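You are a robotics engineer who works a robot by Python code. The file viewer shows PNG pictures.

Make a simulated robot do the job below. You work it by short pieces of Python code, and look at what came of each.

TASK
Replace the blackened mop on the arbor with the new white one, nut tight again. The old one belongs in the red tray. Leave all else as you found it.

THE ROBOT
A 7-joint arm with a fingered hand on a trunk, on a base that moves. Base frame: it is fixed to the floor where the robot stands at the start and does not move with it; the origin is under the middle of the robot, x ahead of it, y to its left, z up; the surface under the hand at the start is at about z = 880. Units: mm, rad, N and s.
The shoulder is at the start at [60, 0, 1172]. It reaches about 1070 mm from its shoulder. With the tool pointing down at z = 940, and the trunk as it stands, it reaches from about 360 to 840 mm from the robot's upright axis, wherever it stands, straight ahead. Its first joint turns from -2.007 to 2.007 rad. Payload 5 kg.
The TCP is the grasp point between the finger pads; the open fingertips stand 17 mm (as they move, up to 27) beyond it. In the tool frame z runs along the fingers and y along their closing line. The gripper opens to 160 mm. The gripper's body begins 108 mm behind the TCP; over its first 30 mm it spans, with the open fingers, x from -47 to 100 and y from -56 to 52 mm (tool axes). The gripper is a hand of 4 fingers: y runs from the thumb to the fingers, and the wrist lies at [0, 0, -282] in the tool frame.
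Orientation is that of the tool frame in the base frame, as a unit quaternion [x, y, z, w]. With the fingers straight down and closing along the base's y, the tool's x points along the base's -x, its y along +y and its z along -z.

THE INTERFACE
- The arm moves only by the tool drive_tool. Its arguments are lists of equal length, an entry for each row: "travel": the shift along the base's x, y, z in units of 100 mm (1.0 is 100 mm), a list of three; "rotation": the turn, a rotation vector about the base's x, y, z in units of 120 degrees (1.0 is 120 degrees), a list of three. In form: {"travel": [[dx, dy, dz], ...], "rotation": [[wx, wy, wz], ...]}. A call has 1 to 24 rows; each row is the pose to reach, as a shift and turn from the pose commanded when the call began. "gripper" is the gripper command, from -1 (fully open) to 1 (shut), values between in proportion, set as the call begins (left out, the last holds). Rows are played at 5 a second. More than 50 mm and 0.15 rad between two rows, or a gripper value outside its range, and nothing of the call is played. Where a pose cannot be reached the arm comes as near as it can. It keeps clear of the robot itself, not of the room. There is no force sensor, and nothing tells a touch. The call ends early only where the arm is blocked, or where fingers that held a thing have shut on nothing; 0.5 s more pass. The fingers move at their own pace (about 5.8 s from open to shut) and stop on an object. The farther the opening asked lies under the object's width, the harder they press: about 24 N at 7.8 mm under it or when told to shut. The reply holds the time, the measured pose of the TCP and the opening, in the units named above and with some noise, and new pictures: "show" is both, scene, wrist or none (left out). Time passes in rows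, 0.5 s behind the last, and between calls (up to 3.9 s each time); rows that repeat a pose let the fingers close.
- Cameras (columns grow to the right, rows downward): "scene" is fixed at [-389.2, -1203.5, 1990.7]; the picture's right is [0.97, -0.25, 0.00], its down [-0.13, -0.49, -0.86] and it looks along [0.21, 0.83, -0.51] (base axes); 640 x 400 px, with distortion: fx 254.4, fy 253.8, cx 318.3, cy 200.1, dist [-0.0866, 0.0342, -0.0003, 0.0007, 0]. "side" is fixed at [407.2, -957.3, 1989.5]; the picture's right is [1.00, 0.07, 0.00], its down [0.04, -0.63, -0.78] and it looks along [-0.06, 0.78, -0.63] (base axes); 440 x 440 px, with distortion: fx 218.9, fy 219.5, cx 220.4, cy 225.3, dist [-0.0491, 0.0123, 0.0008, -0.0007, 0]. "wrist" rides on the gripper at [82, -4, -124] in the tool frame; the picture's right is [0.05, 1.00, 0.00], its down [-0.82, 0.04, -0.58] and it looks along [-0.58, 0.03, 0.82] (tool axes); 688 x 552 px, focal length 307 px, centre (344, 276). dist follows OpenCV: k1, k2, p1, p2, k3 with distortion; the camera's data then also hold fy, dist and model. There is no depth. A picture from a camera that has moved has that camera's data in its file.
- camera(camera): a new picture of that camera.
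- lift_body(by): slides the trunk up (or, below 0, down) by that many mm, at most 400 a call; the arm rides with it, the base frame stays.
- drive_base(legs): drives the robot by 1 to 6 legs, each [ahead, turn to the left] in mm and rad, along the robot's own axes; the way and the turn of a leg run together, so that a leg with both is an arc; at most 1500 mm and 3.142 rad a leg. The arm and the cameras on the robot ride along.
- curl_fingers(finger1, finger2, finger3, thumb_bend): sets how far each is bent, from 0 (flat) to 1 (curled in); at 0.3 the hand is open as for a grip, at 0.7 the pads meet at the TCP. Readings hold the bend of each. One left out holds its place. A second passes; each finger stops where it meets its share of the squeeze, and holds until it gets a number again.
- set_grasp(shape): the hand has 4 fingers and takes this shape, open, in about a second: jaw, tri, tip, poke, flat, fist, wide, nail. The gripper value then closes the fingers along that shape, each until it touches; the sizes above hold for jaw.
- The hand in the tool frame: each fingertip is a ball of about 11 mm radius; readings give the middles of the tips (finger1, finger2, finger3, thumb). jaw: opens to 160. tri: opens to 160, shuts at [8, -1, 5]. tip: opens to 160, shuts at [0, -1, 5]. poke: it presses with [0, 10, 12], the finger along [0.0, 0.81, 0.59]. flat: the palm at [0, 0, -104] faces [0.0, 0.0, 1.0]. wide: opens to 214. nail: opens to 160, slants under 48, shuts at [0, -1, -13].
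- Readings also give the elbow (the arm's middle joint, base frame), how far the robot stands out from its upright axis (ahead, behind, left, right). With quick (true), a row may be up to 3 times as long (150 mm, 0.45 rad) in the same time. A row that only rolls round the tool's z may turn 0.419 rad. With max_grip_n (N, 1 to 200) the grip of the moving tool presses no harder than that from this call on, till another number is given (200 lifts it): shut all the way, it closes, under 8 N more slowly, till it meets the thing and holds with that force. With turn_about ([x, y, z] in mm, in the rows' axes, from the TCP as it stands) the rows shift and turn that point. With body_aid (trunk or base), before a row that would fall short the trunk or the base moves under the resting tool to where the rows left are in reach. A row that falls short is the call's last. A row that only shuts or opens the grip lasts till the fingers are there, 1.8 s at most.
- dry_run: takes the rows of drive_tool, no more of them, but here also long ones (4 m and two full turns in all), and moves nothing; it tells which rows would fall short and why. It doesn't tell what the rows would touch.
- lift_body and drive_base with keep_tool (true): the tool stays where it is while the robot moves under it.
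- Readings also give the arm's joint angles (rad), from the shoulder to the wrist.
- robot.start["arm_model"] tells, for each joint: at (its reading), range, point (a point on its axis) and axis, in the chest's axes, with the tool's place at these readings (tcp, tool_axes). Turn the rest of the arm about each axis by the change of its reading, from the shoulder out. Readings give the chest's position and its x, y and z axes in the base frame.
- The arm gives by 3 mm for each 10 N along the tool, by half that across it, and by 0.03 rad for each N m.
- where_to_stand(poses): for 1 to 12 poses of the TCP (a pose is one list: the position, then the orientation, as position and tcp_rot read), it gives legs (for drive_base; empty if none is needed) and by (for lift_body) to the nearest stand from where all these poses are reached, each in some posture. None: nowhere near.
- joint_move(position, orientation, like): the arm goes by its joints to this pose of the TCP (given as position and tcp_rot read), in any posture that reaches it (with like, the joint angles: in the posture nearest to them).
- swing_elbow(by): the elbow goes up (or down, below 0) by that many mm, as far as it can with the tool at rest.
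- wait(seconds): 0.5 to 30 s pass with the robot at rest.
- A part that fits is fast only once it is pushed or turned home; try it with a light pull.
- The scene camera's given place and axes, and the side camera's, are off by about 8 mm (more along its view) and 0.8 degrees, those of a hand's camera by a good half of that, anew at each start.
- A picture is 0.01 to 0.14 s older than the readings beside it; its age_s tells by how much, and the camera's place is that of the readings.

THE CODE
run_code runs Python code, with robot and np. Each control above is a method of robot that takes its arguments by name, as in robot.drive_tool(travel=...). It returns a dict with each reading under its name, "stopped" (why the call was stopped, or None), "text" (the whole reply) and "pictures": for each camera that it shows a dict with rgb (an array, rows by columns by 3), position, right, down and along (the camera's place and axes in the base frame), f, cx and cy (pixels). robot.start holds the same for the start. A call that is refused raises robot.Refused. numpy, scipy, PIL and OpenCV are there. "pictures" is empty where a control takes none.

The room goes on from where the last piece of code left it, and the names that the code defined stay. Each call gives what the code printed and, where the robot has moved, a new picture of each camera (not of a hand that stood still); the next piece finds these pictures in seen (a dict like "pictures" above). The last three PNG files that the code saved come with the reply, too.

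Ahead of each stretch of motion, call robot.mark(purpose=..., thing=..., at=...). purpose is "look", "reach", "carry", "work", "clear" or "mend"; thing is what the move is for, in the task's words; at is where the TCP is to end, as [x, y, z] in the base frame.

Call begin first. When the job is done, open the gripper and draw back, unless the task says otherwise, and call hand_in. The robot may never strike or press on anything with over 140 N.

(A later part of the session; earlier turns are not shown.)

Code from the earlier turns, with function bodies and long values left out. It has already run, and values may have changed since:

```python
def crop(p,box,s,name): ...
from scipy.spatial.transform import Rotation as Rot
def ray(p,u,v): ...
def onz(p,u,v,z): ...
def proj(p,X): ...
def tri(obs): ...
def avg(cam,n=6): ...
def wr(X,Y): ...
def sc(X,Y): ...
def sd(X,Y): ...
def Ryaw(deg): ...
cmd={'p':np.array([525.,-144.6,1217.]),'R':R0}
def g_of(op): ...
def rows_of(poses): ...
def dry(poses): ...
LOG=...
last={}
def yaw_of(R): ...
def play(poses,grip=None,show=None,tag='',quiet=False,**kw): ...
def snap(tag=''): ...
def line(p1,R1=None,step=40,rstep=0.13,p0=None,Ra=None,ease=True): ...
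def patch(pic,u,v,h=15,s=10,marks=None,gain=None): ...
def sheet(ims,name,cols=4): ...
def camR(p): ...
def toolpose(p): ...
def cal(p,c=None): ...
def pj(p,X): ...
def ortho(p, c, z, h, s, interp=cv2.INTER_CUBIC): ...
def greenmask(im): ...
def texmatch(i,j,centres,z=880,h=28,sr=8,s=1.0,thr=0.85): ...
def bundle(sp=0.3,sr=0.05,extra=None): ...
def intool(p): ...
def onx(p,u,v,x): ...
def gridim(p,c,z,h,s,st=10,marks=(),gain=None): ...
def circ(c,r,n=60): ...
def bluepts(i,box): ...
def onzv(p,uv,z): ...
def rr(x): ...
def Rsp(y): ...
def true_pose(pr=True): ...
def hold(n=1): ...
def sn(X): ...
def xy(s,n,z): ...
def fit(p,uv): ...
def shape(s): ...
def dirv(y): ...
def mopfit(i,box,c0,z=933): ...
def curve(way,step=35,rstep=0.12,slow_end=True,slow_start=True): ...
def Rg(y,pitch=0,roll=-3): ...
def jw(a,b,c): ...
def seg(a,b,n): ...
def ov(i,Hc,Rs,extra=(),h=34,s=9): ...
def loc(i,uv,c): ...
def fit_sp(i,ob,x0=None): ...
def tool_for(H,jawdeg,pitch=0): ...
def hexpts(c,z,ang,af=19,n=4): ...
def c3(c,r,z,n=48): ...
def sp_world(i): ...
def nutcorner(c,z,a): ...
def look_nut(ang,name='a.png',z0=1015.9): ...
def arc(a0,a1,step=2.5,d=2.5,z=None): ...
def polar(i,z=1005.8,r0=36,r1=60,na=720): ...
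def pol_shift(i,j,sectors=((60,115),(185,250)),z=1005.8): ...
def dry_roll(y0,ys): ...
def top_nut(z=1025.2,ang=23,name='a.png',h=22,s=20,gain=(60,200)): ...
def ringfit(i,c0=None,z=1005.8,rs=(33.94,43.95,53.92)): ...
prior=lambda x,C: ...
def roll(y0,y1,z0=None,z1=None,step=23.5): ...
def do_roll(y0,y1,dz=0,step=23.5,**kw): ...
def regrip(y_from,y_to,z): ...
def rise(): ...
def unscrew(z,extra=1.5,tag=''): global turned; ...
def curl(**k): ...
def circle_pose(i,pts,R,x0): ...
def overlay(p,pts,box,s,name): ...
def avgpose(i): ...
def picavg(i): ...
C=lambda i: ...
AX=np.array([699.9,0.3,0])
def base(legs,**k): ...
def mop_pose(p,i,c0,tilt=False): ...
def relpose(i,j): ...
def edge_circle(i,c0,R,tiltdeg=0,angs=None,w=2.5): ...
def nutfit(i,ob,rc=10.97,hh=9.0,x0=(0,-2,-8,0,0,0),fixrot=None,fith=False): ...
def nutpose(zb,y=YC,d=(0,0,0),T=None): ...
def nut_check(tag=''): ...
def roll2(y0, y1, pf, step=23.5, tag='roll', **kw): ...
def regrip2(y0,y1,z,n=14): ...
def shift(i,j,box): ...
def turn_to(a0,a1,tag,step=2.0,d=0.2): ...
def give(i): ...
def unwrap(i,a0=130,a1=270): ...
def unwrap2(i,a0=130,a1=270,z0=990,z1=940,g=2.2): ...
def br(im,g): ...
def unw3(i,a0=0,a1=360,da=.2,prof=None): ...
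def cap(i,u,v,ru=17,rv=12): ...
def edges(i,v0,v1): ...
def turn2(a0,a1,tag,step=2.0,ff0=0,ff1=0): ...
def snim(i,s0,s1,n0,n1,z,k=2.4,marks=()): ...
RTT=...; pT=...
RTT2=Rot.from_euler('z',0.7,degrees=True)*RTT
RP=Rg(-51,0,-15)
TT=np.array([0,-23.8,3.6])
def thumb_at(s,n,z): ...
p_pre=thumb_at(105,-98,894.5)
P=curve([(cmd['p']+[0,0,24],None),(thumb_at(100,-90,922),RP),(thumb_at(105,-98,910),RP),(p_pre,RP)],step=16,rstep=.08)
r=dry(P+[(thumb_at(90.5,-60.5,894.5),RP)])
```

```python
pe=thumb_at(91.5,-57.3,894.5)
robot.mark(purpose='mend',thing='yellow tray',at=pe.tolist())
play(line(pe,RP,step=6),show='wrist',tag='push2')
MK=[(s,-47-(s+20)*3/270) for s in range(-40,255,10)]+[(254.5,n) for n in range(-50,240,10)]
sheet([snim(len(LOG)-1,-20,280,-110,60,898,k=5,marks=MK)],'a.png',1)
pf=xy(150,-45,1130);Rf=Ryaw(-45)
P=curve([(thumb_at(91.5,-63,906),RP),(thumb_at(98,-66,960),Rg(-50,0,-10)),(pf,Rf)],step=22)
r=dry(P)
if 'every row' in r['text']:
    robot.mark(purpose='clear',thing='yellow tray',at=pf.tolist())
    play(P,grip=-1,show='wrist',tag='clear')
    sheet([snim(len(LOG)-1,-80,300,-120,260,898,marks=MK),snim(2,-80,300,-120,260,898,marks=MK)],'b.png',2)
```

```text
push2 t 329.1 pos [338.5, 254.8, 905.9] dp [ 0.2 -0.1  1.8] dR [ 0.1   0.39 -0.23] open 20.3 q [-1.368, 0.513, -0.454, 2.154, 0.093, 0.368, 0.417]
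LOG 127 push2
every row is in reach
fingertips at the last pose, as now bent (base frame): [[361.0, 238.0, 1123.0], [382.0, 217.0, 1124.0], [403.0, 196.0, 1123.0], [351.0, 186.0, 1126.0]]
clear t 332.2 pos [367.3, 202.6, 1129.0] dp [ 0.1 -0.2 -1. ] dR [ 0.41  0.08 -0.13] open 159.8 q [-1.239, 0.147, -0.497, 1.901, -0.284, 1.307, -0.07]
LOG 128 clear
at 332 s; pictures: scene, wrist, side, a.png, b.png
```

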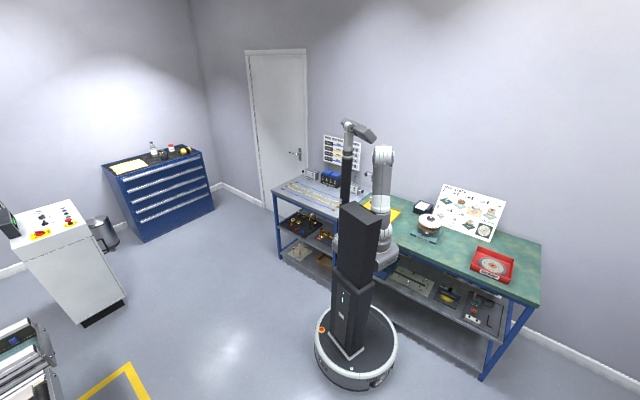

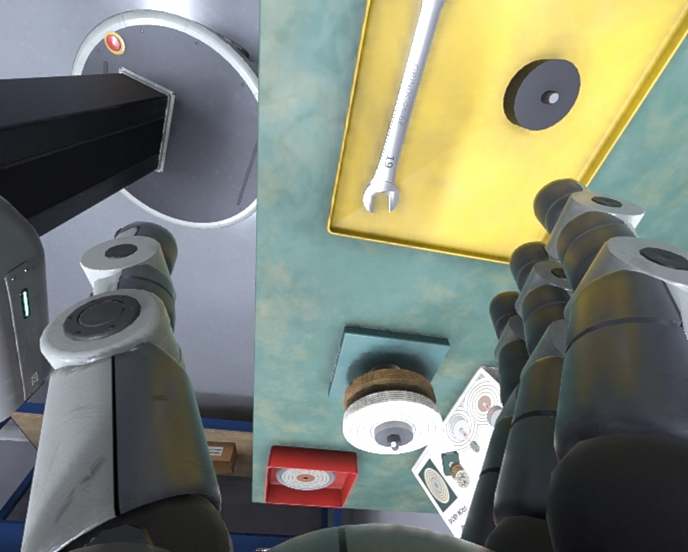

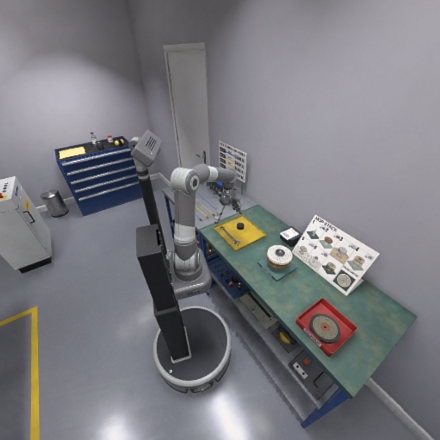

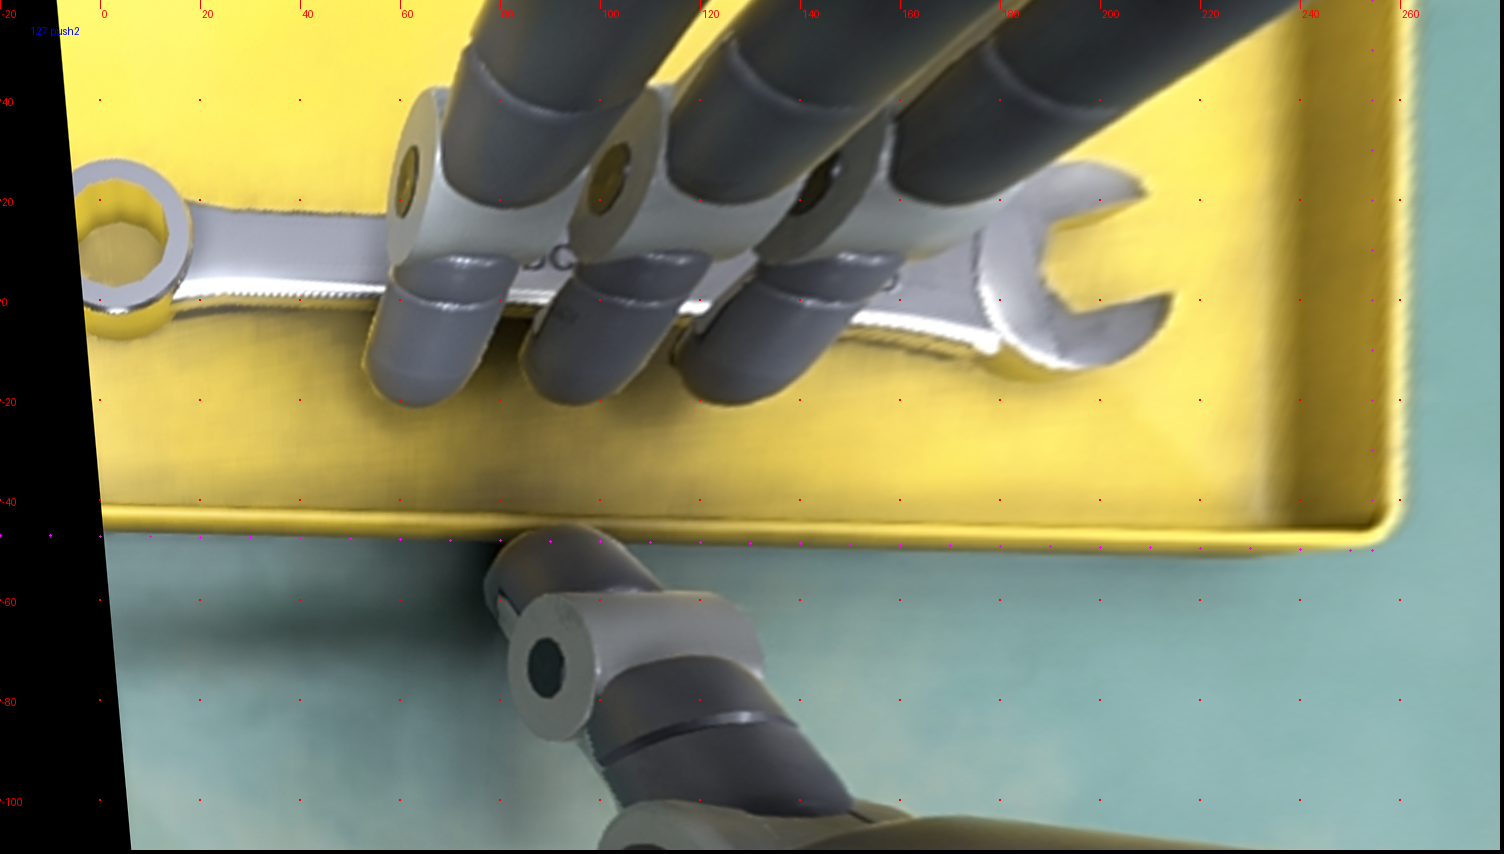

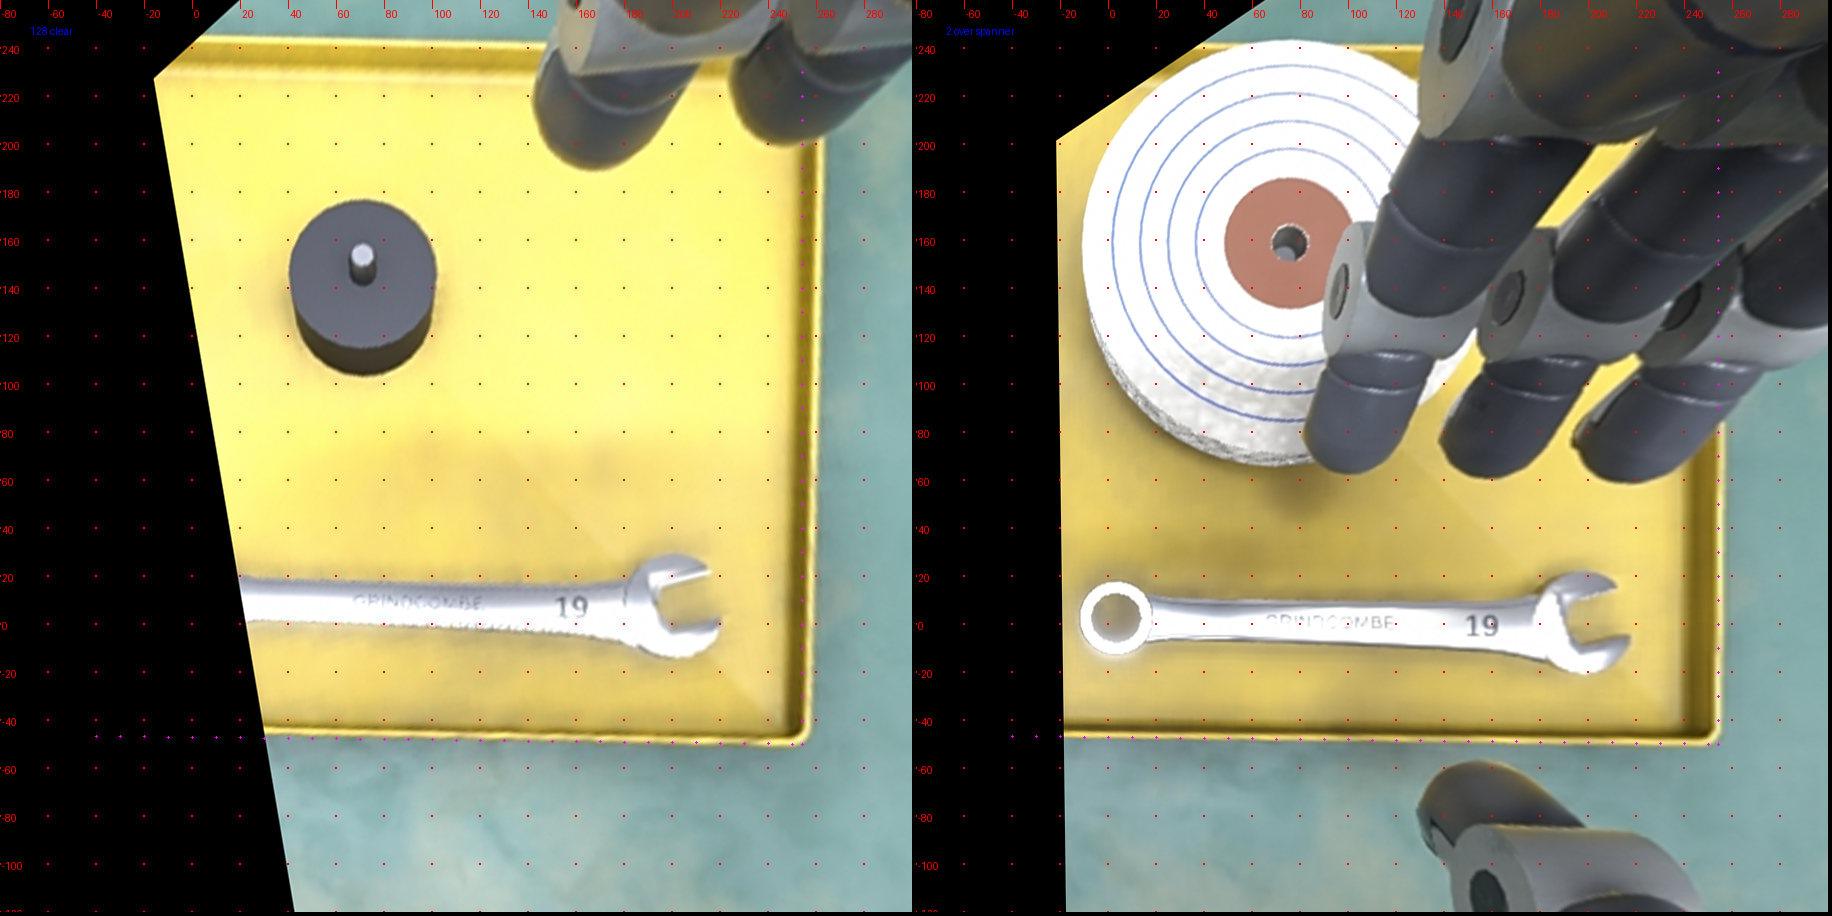

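```python
ps=avg('scene');pd=avg('side');st=robot.start['pictures'];print(st.keys())
ims=[patch(st['scene'],440,235,h=110,s=4,marks=[]),patch(ps,440,235,h=110,s=4,marks=[])]
if 'side' in st: ims+=[patch(st['side'],290,270,h=110,s=4,marks=[])]
ims+=[patch(pd,290,270,h=110,s=4,marks=[])]
sheet(ims,'a.png',2)
p=C(len(LOG)-1);c=pj(p,AX+[0,0,1020])
sheet([patch(p,360,430,h=100,s=4,marks=[]),patch(p,*c,h=20,s=20,marks=pj(p,hexpts(AX,1015.8,-25.5,n=1)+hexpts(AX,1025,-25.5,n=1)))],'b.png',2)
```

```text
dict_keys(['scene', 'wrist', 'side'])
at 332 s; pictures: a.png, b.png
```

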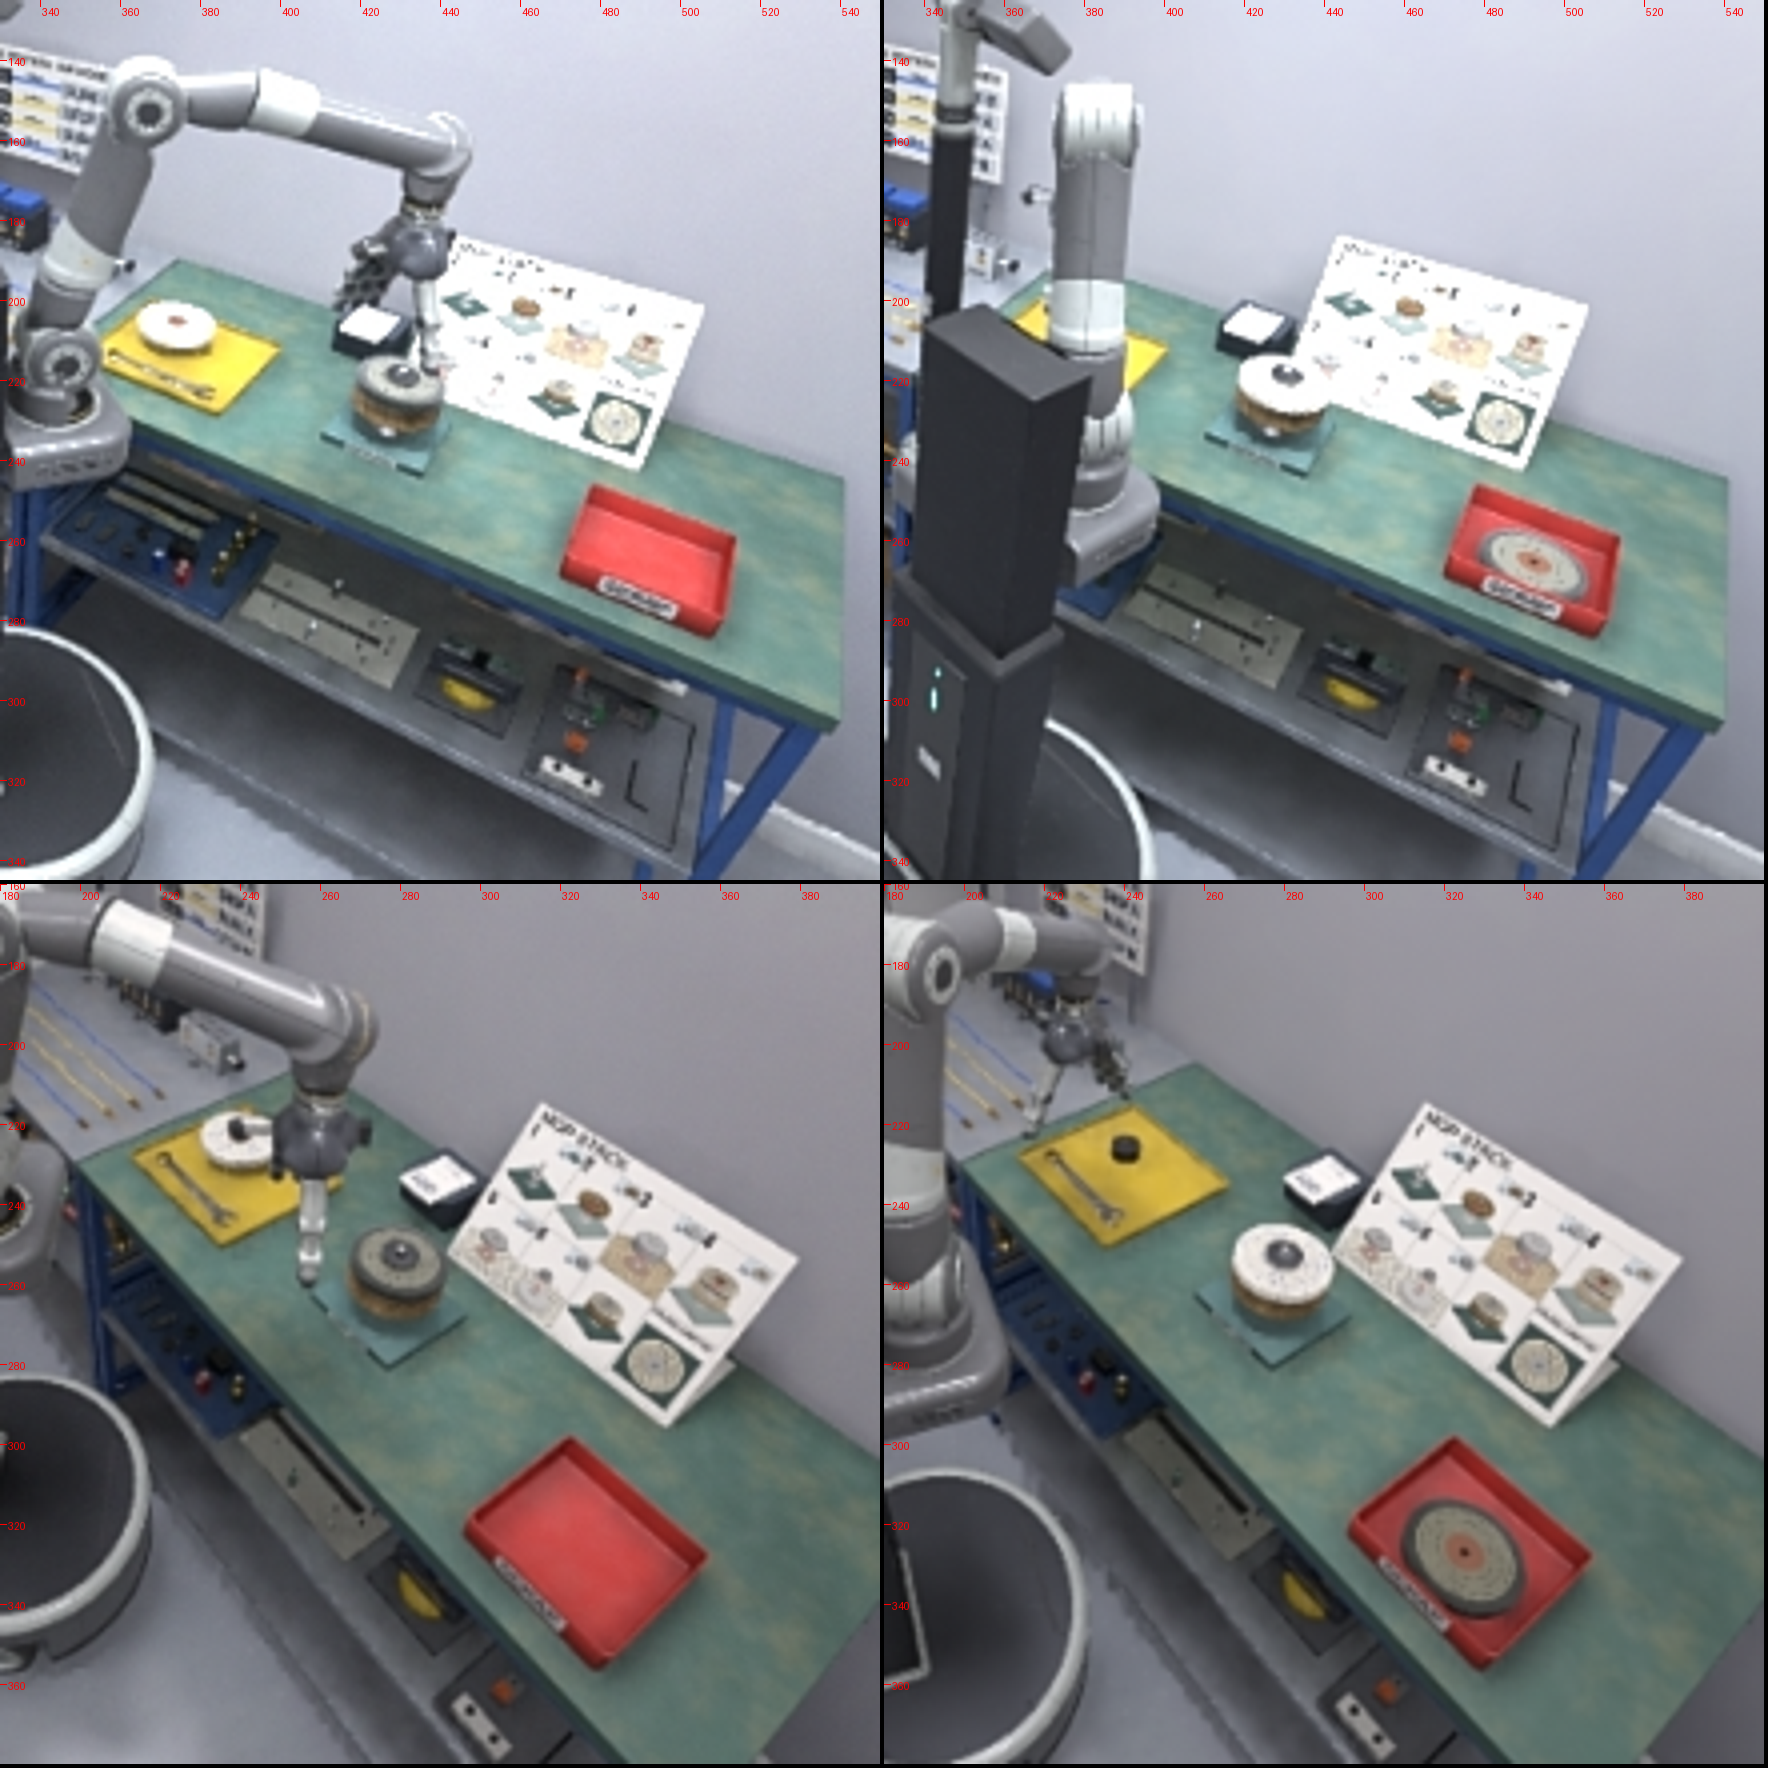

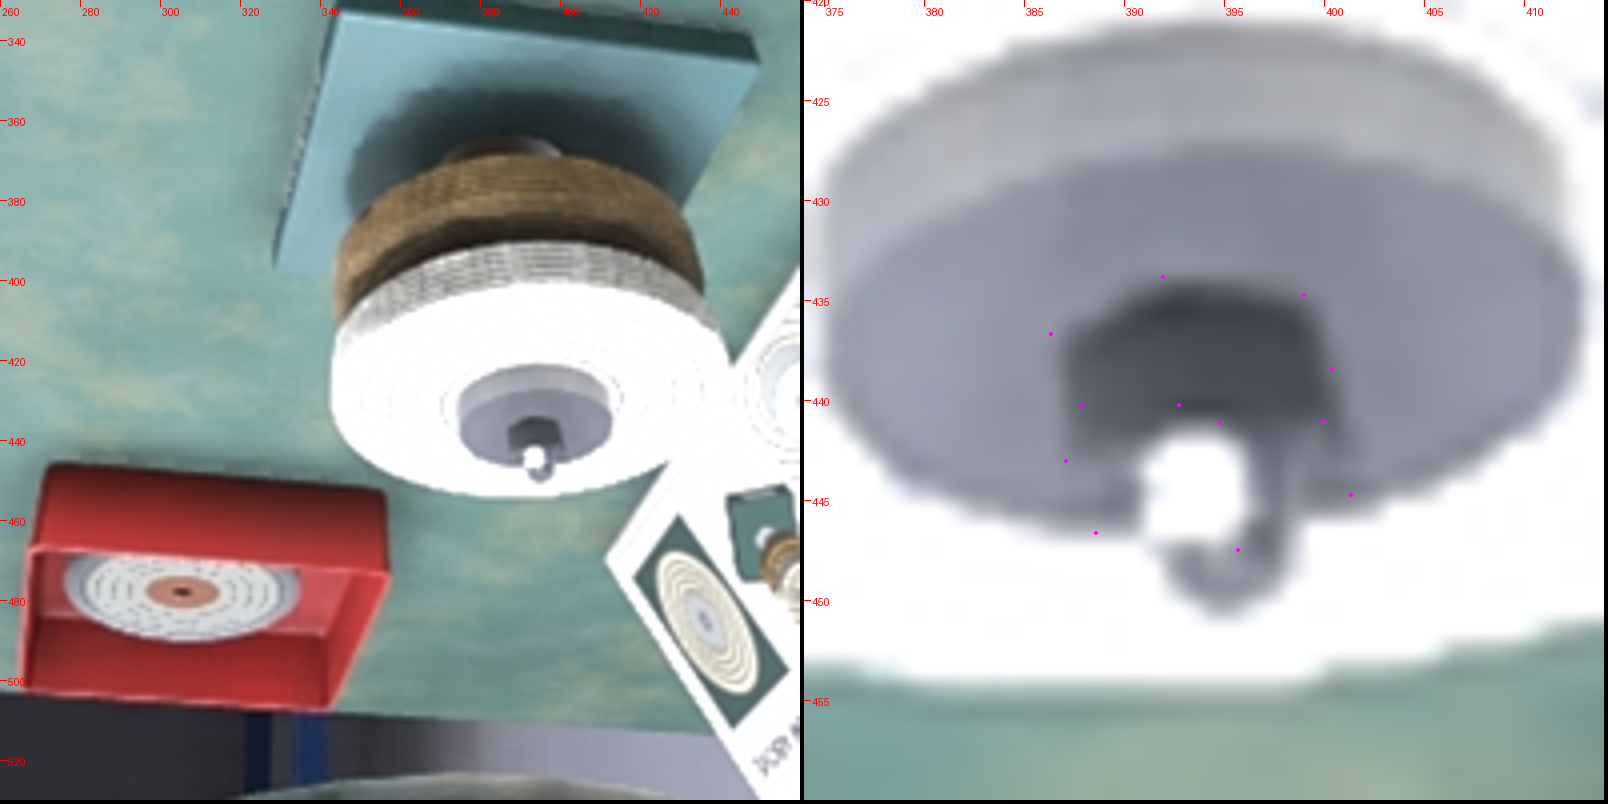

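Request:
hand_in()

```text
Handed in.
```

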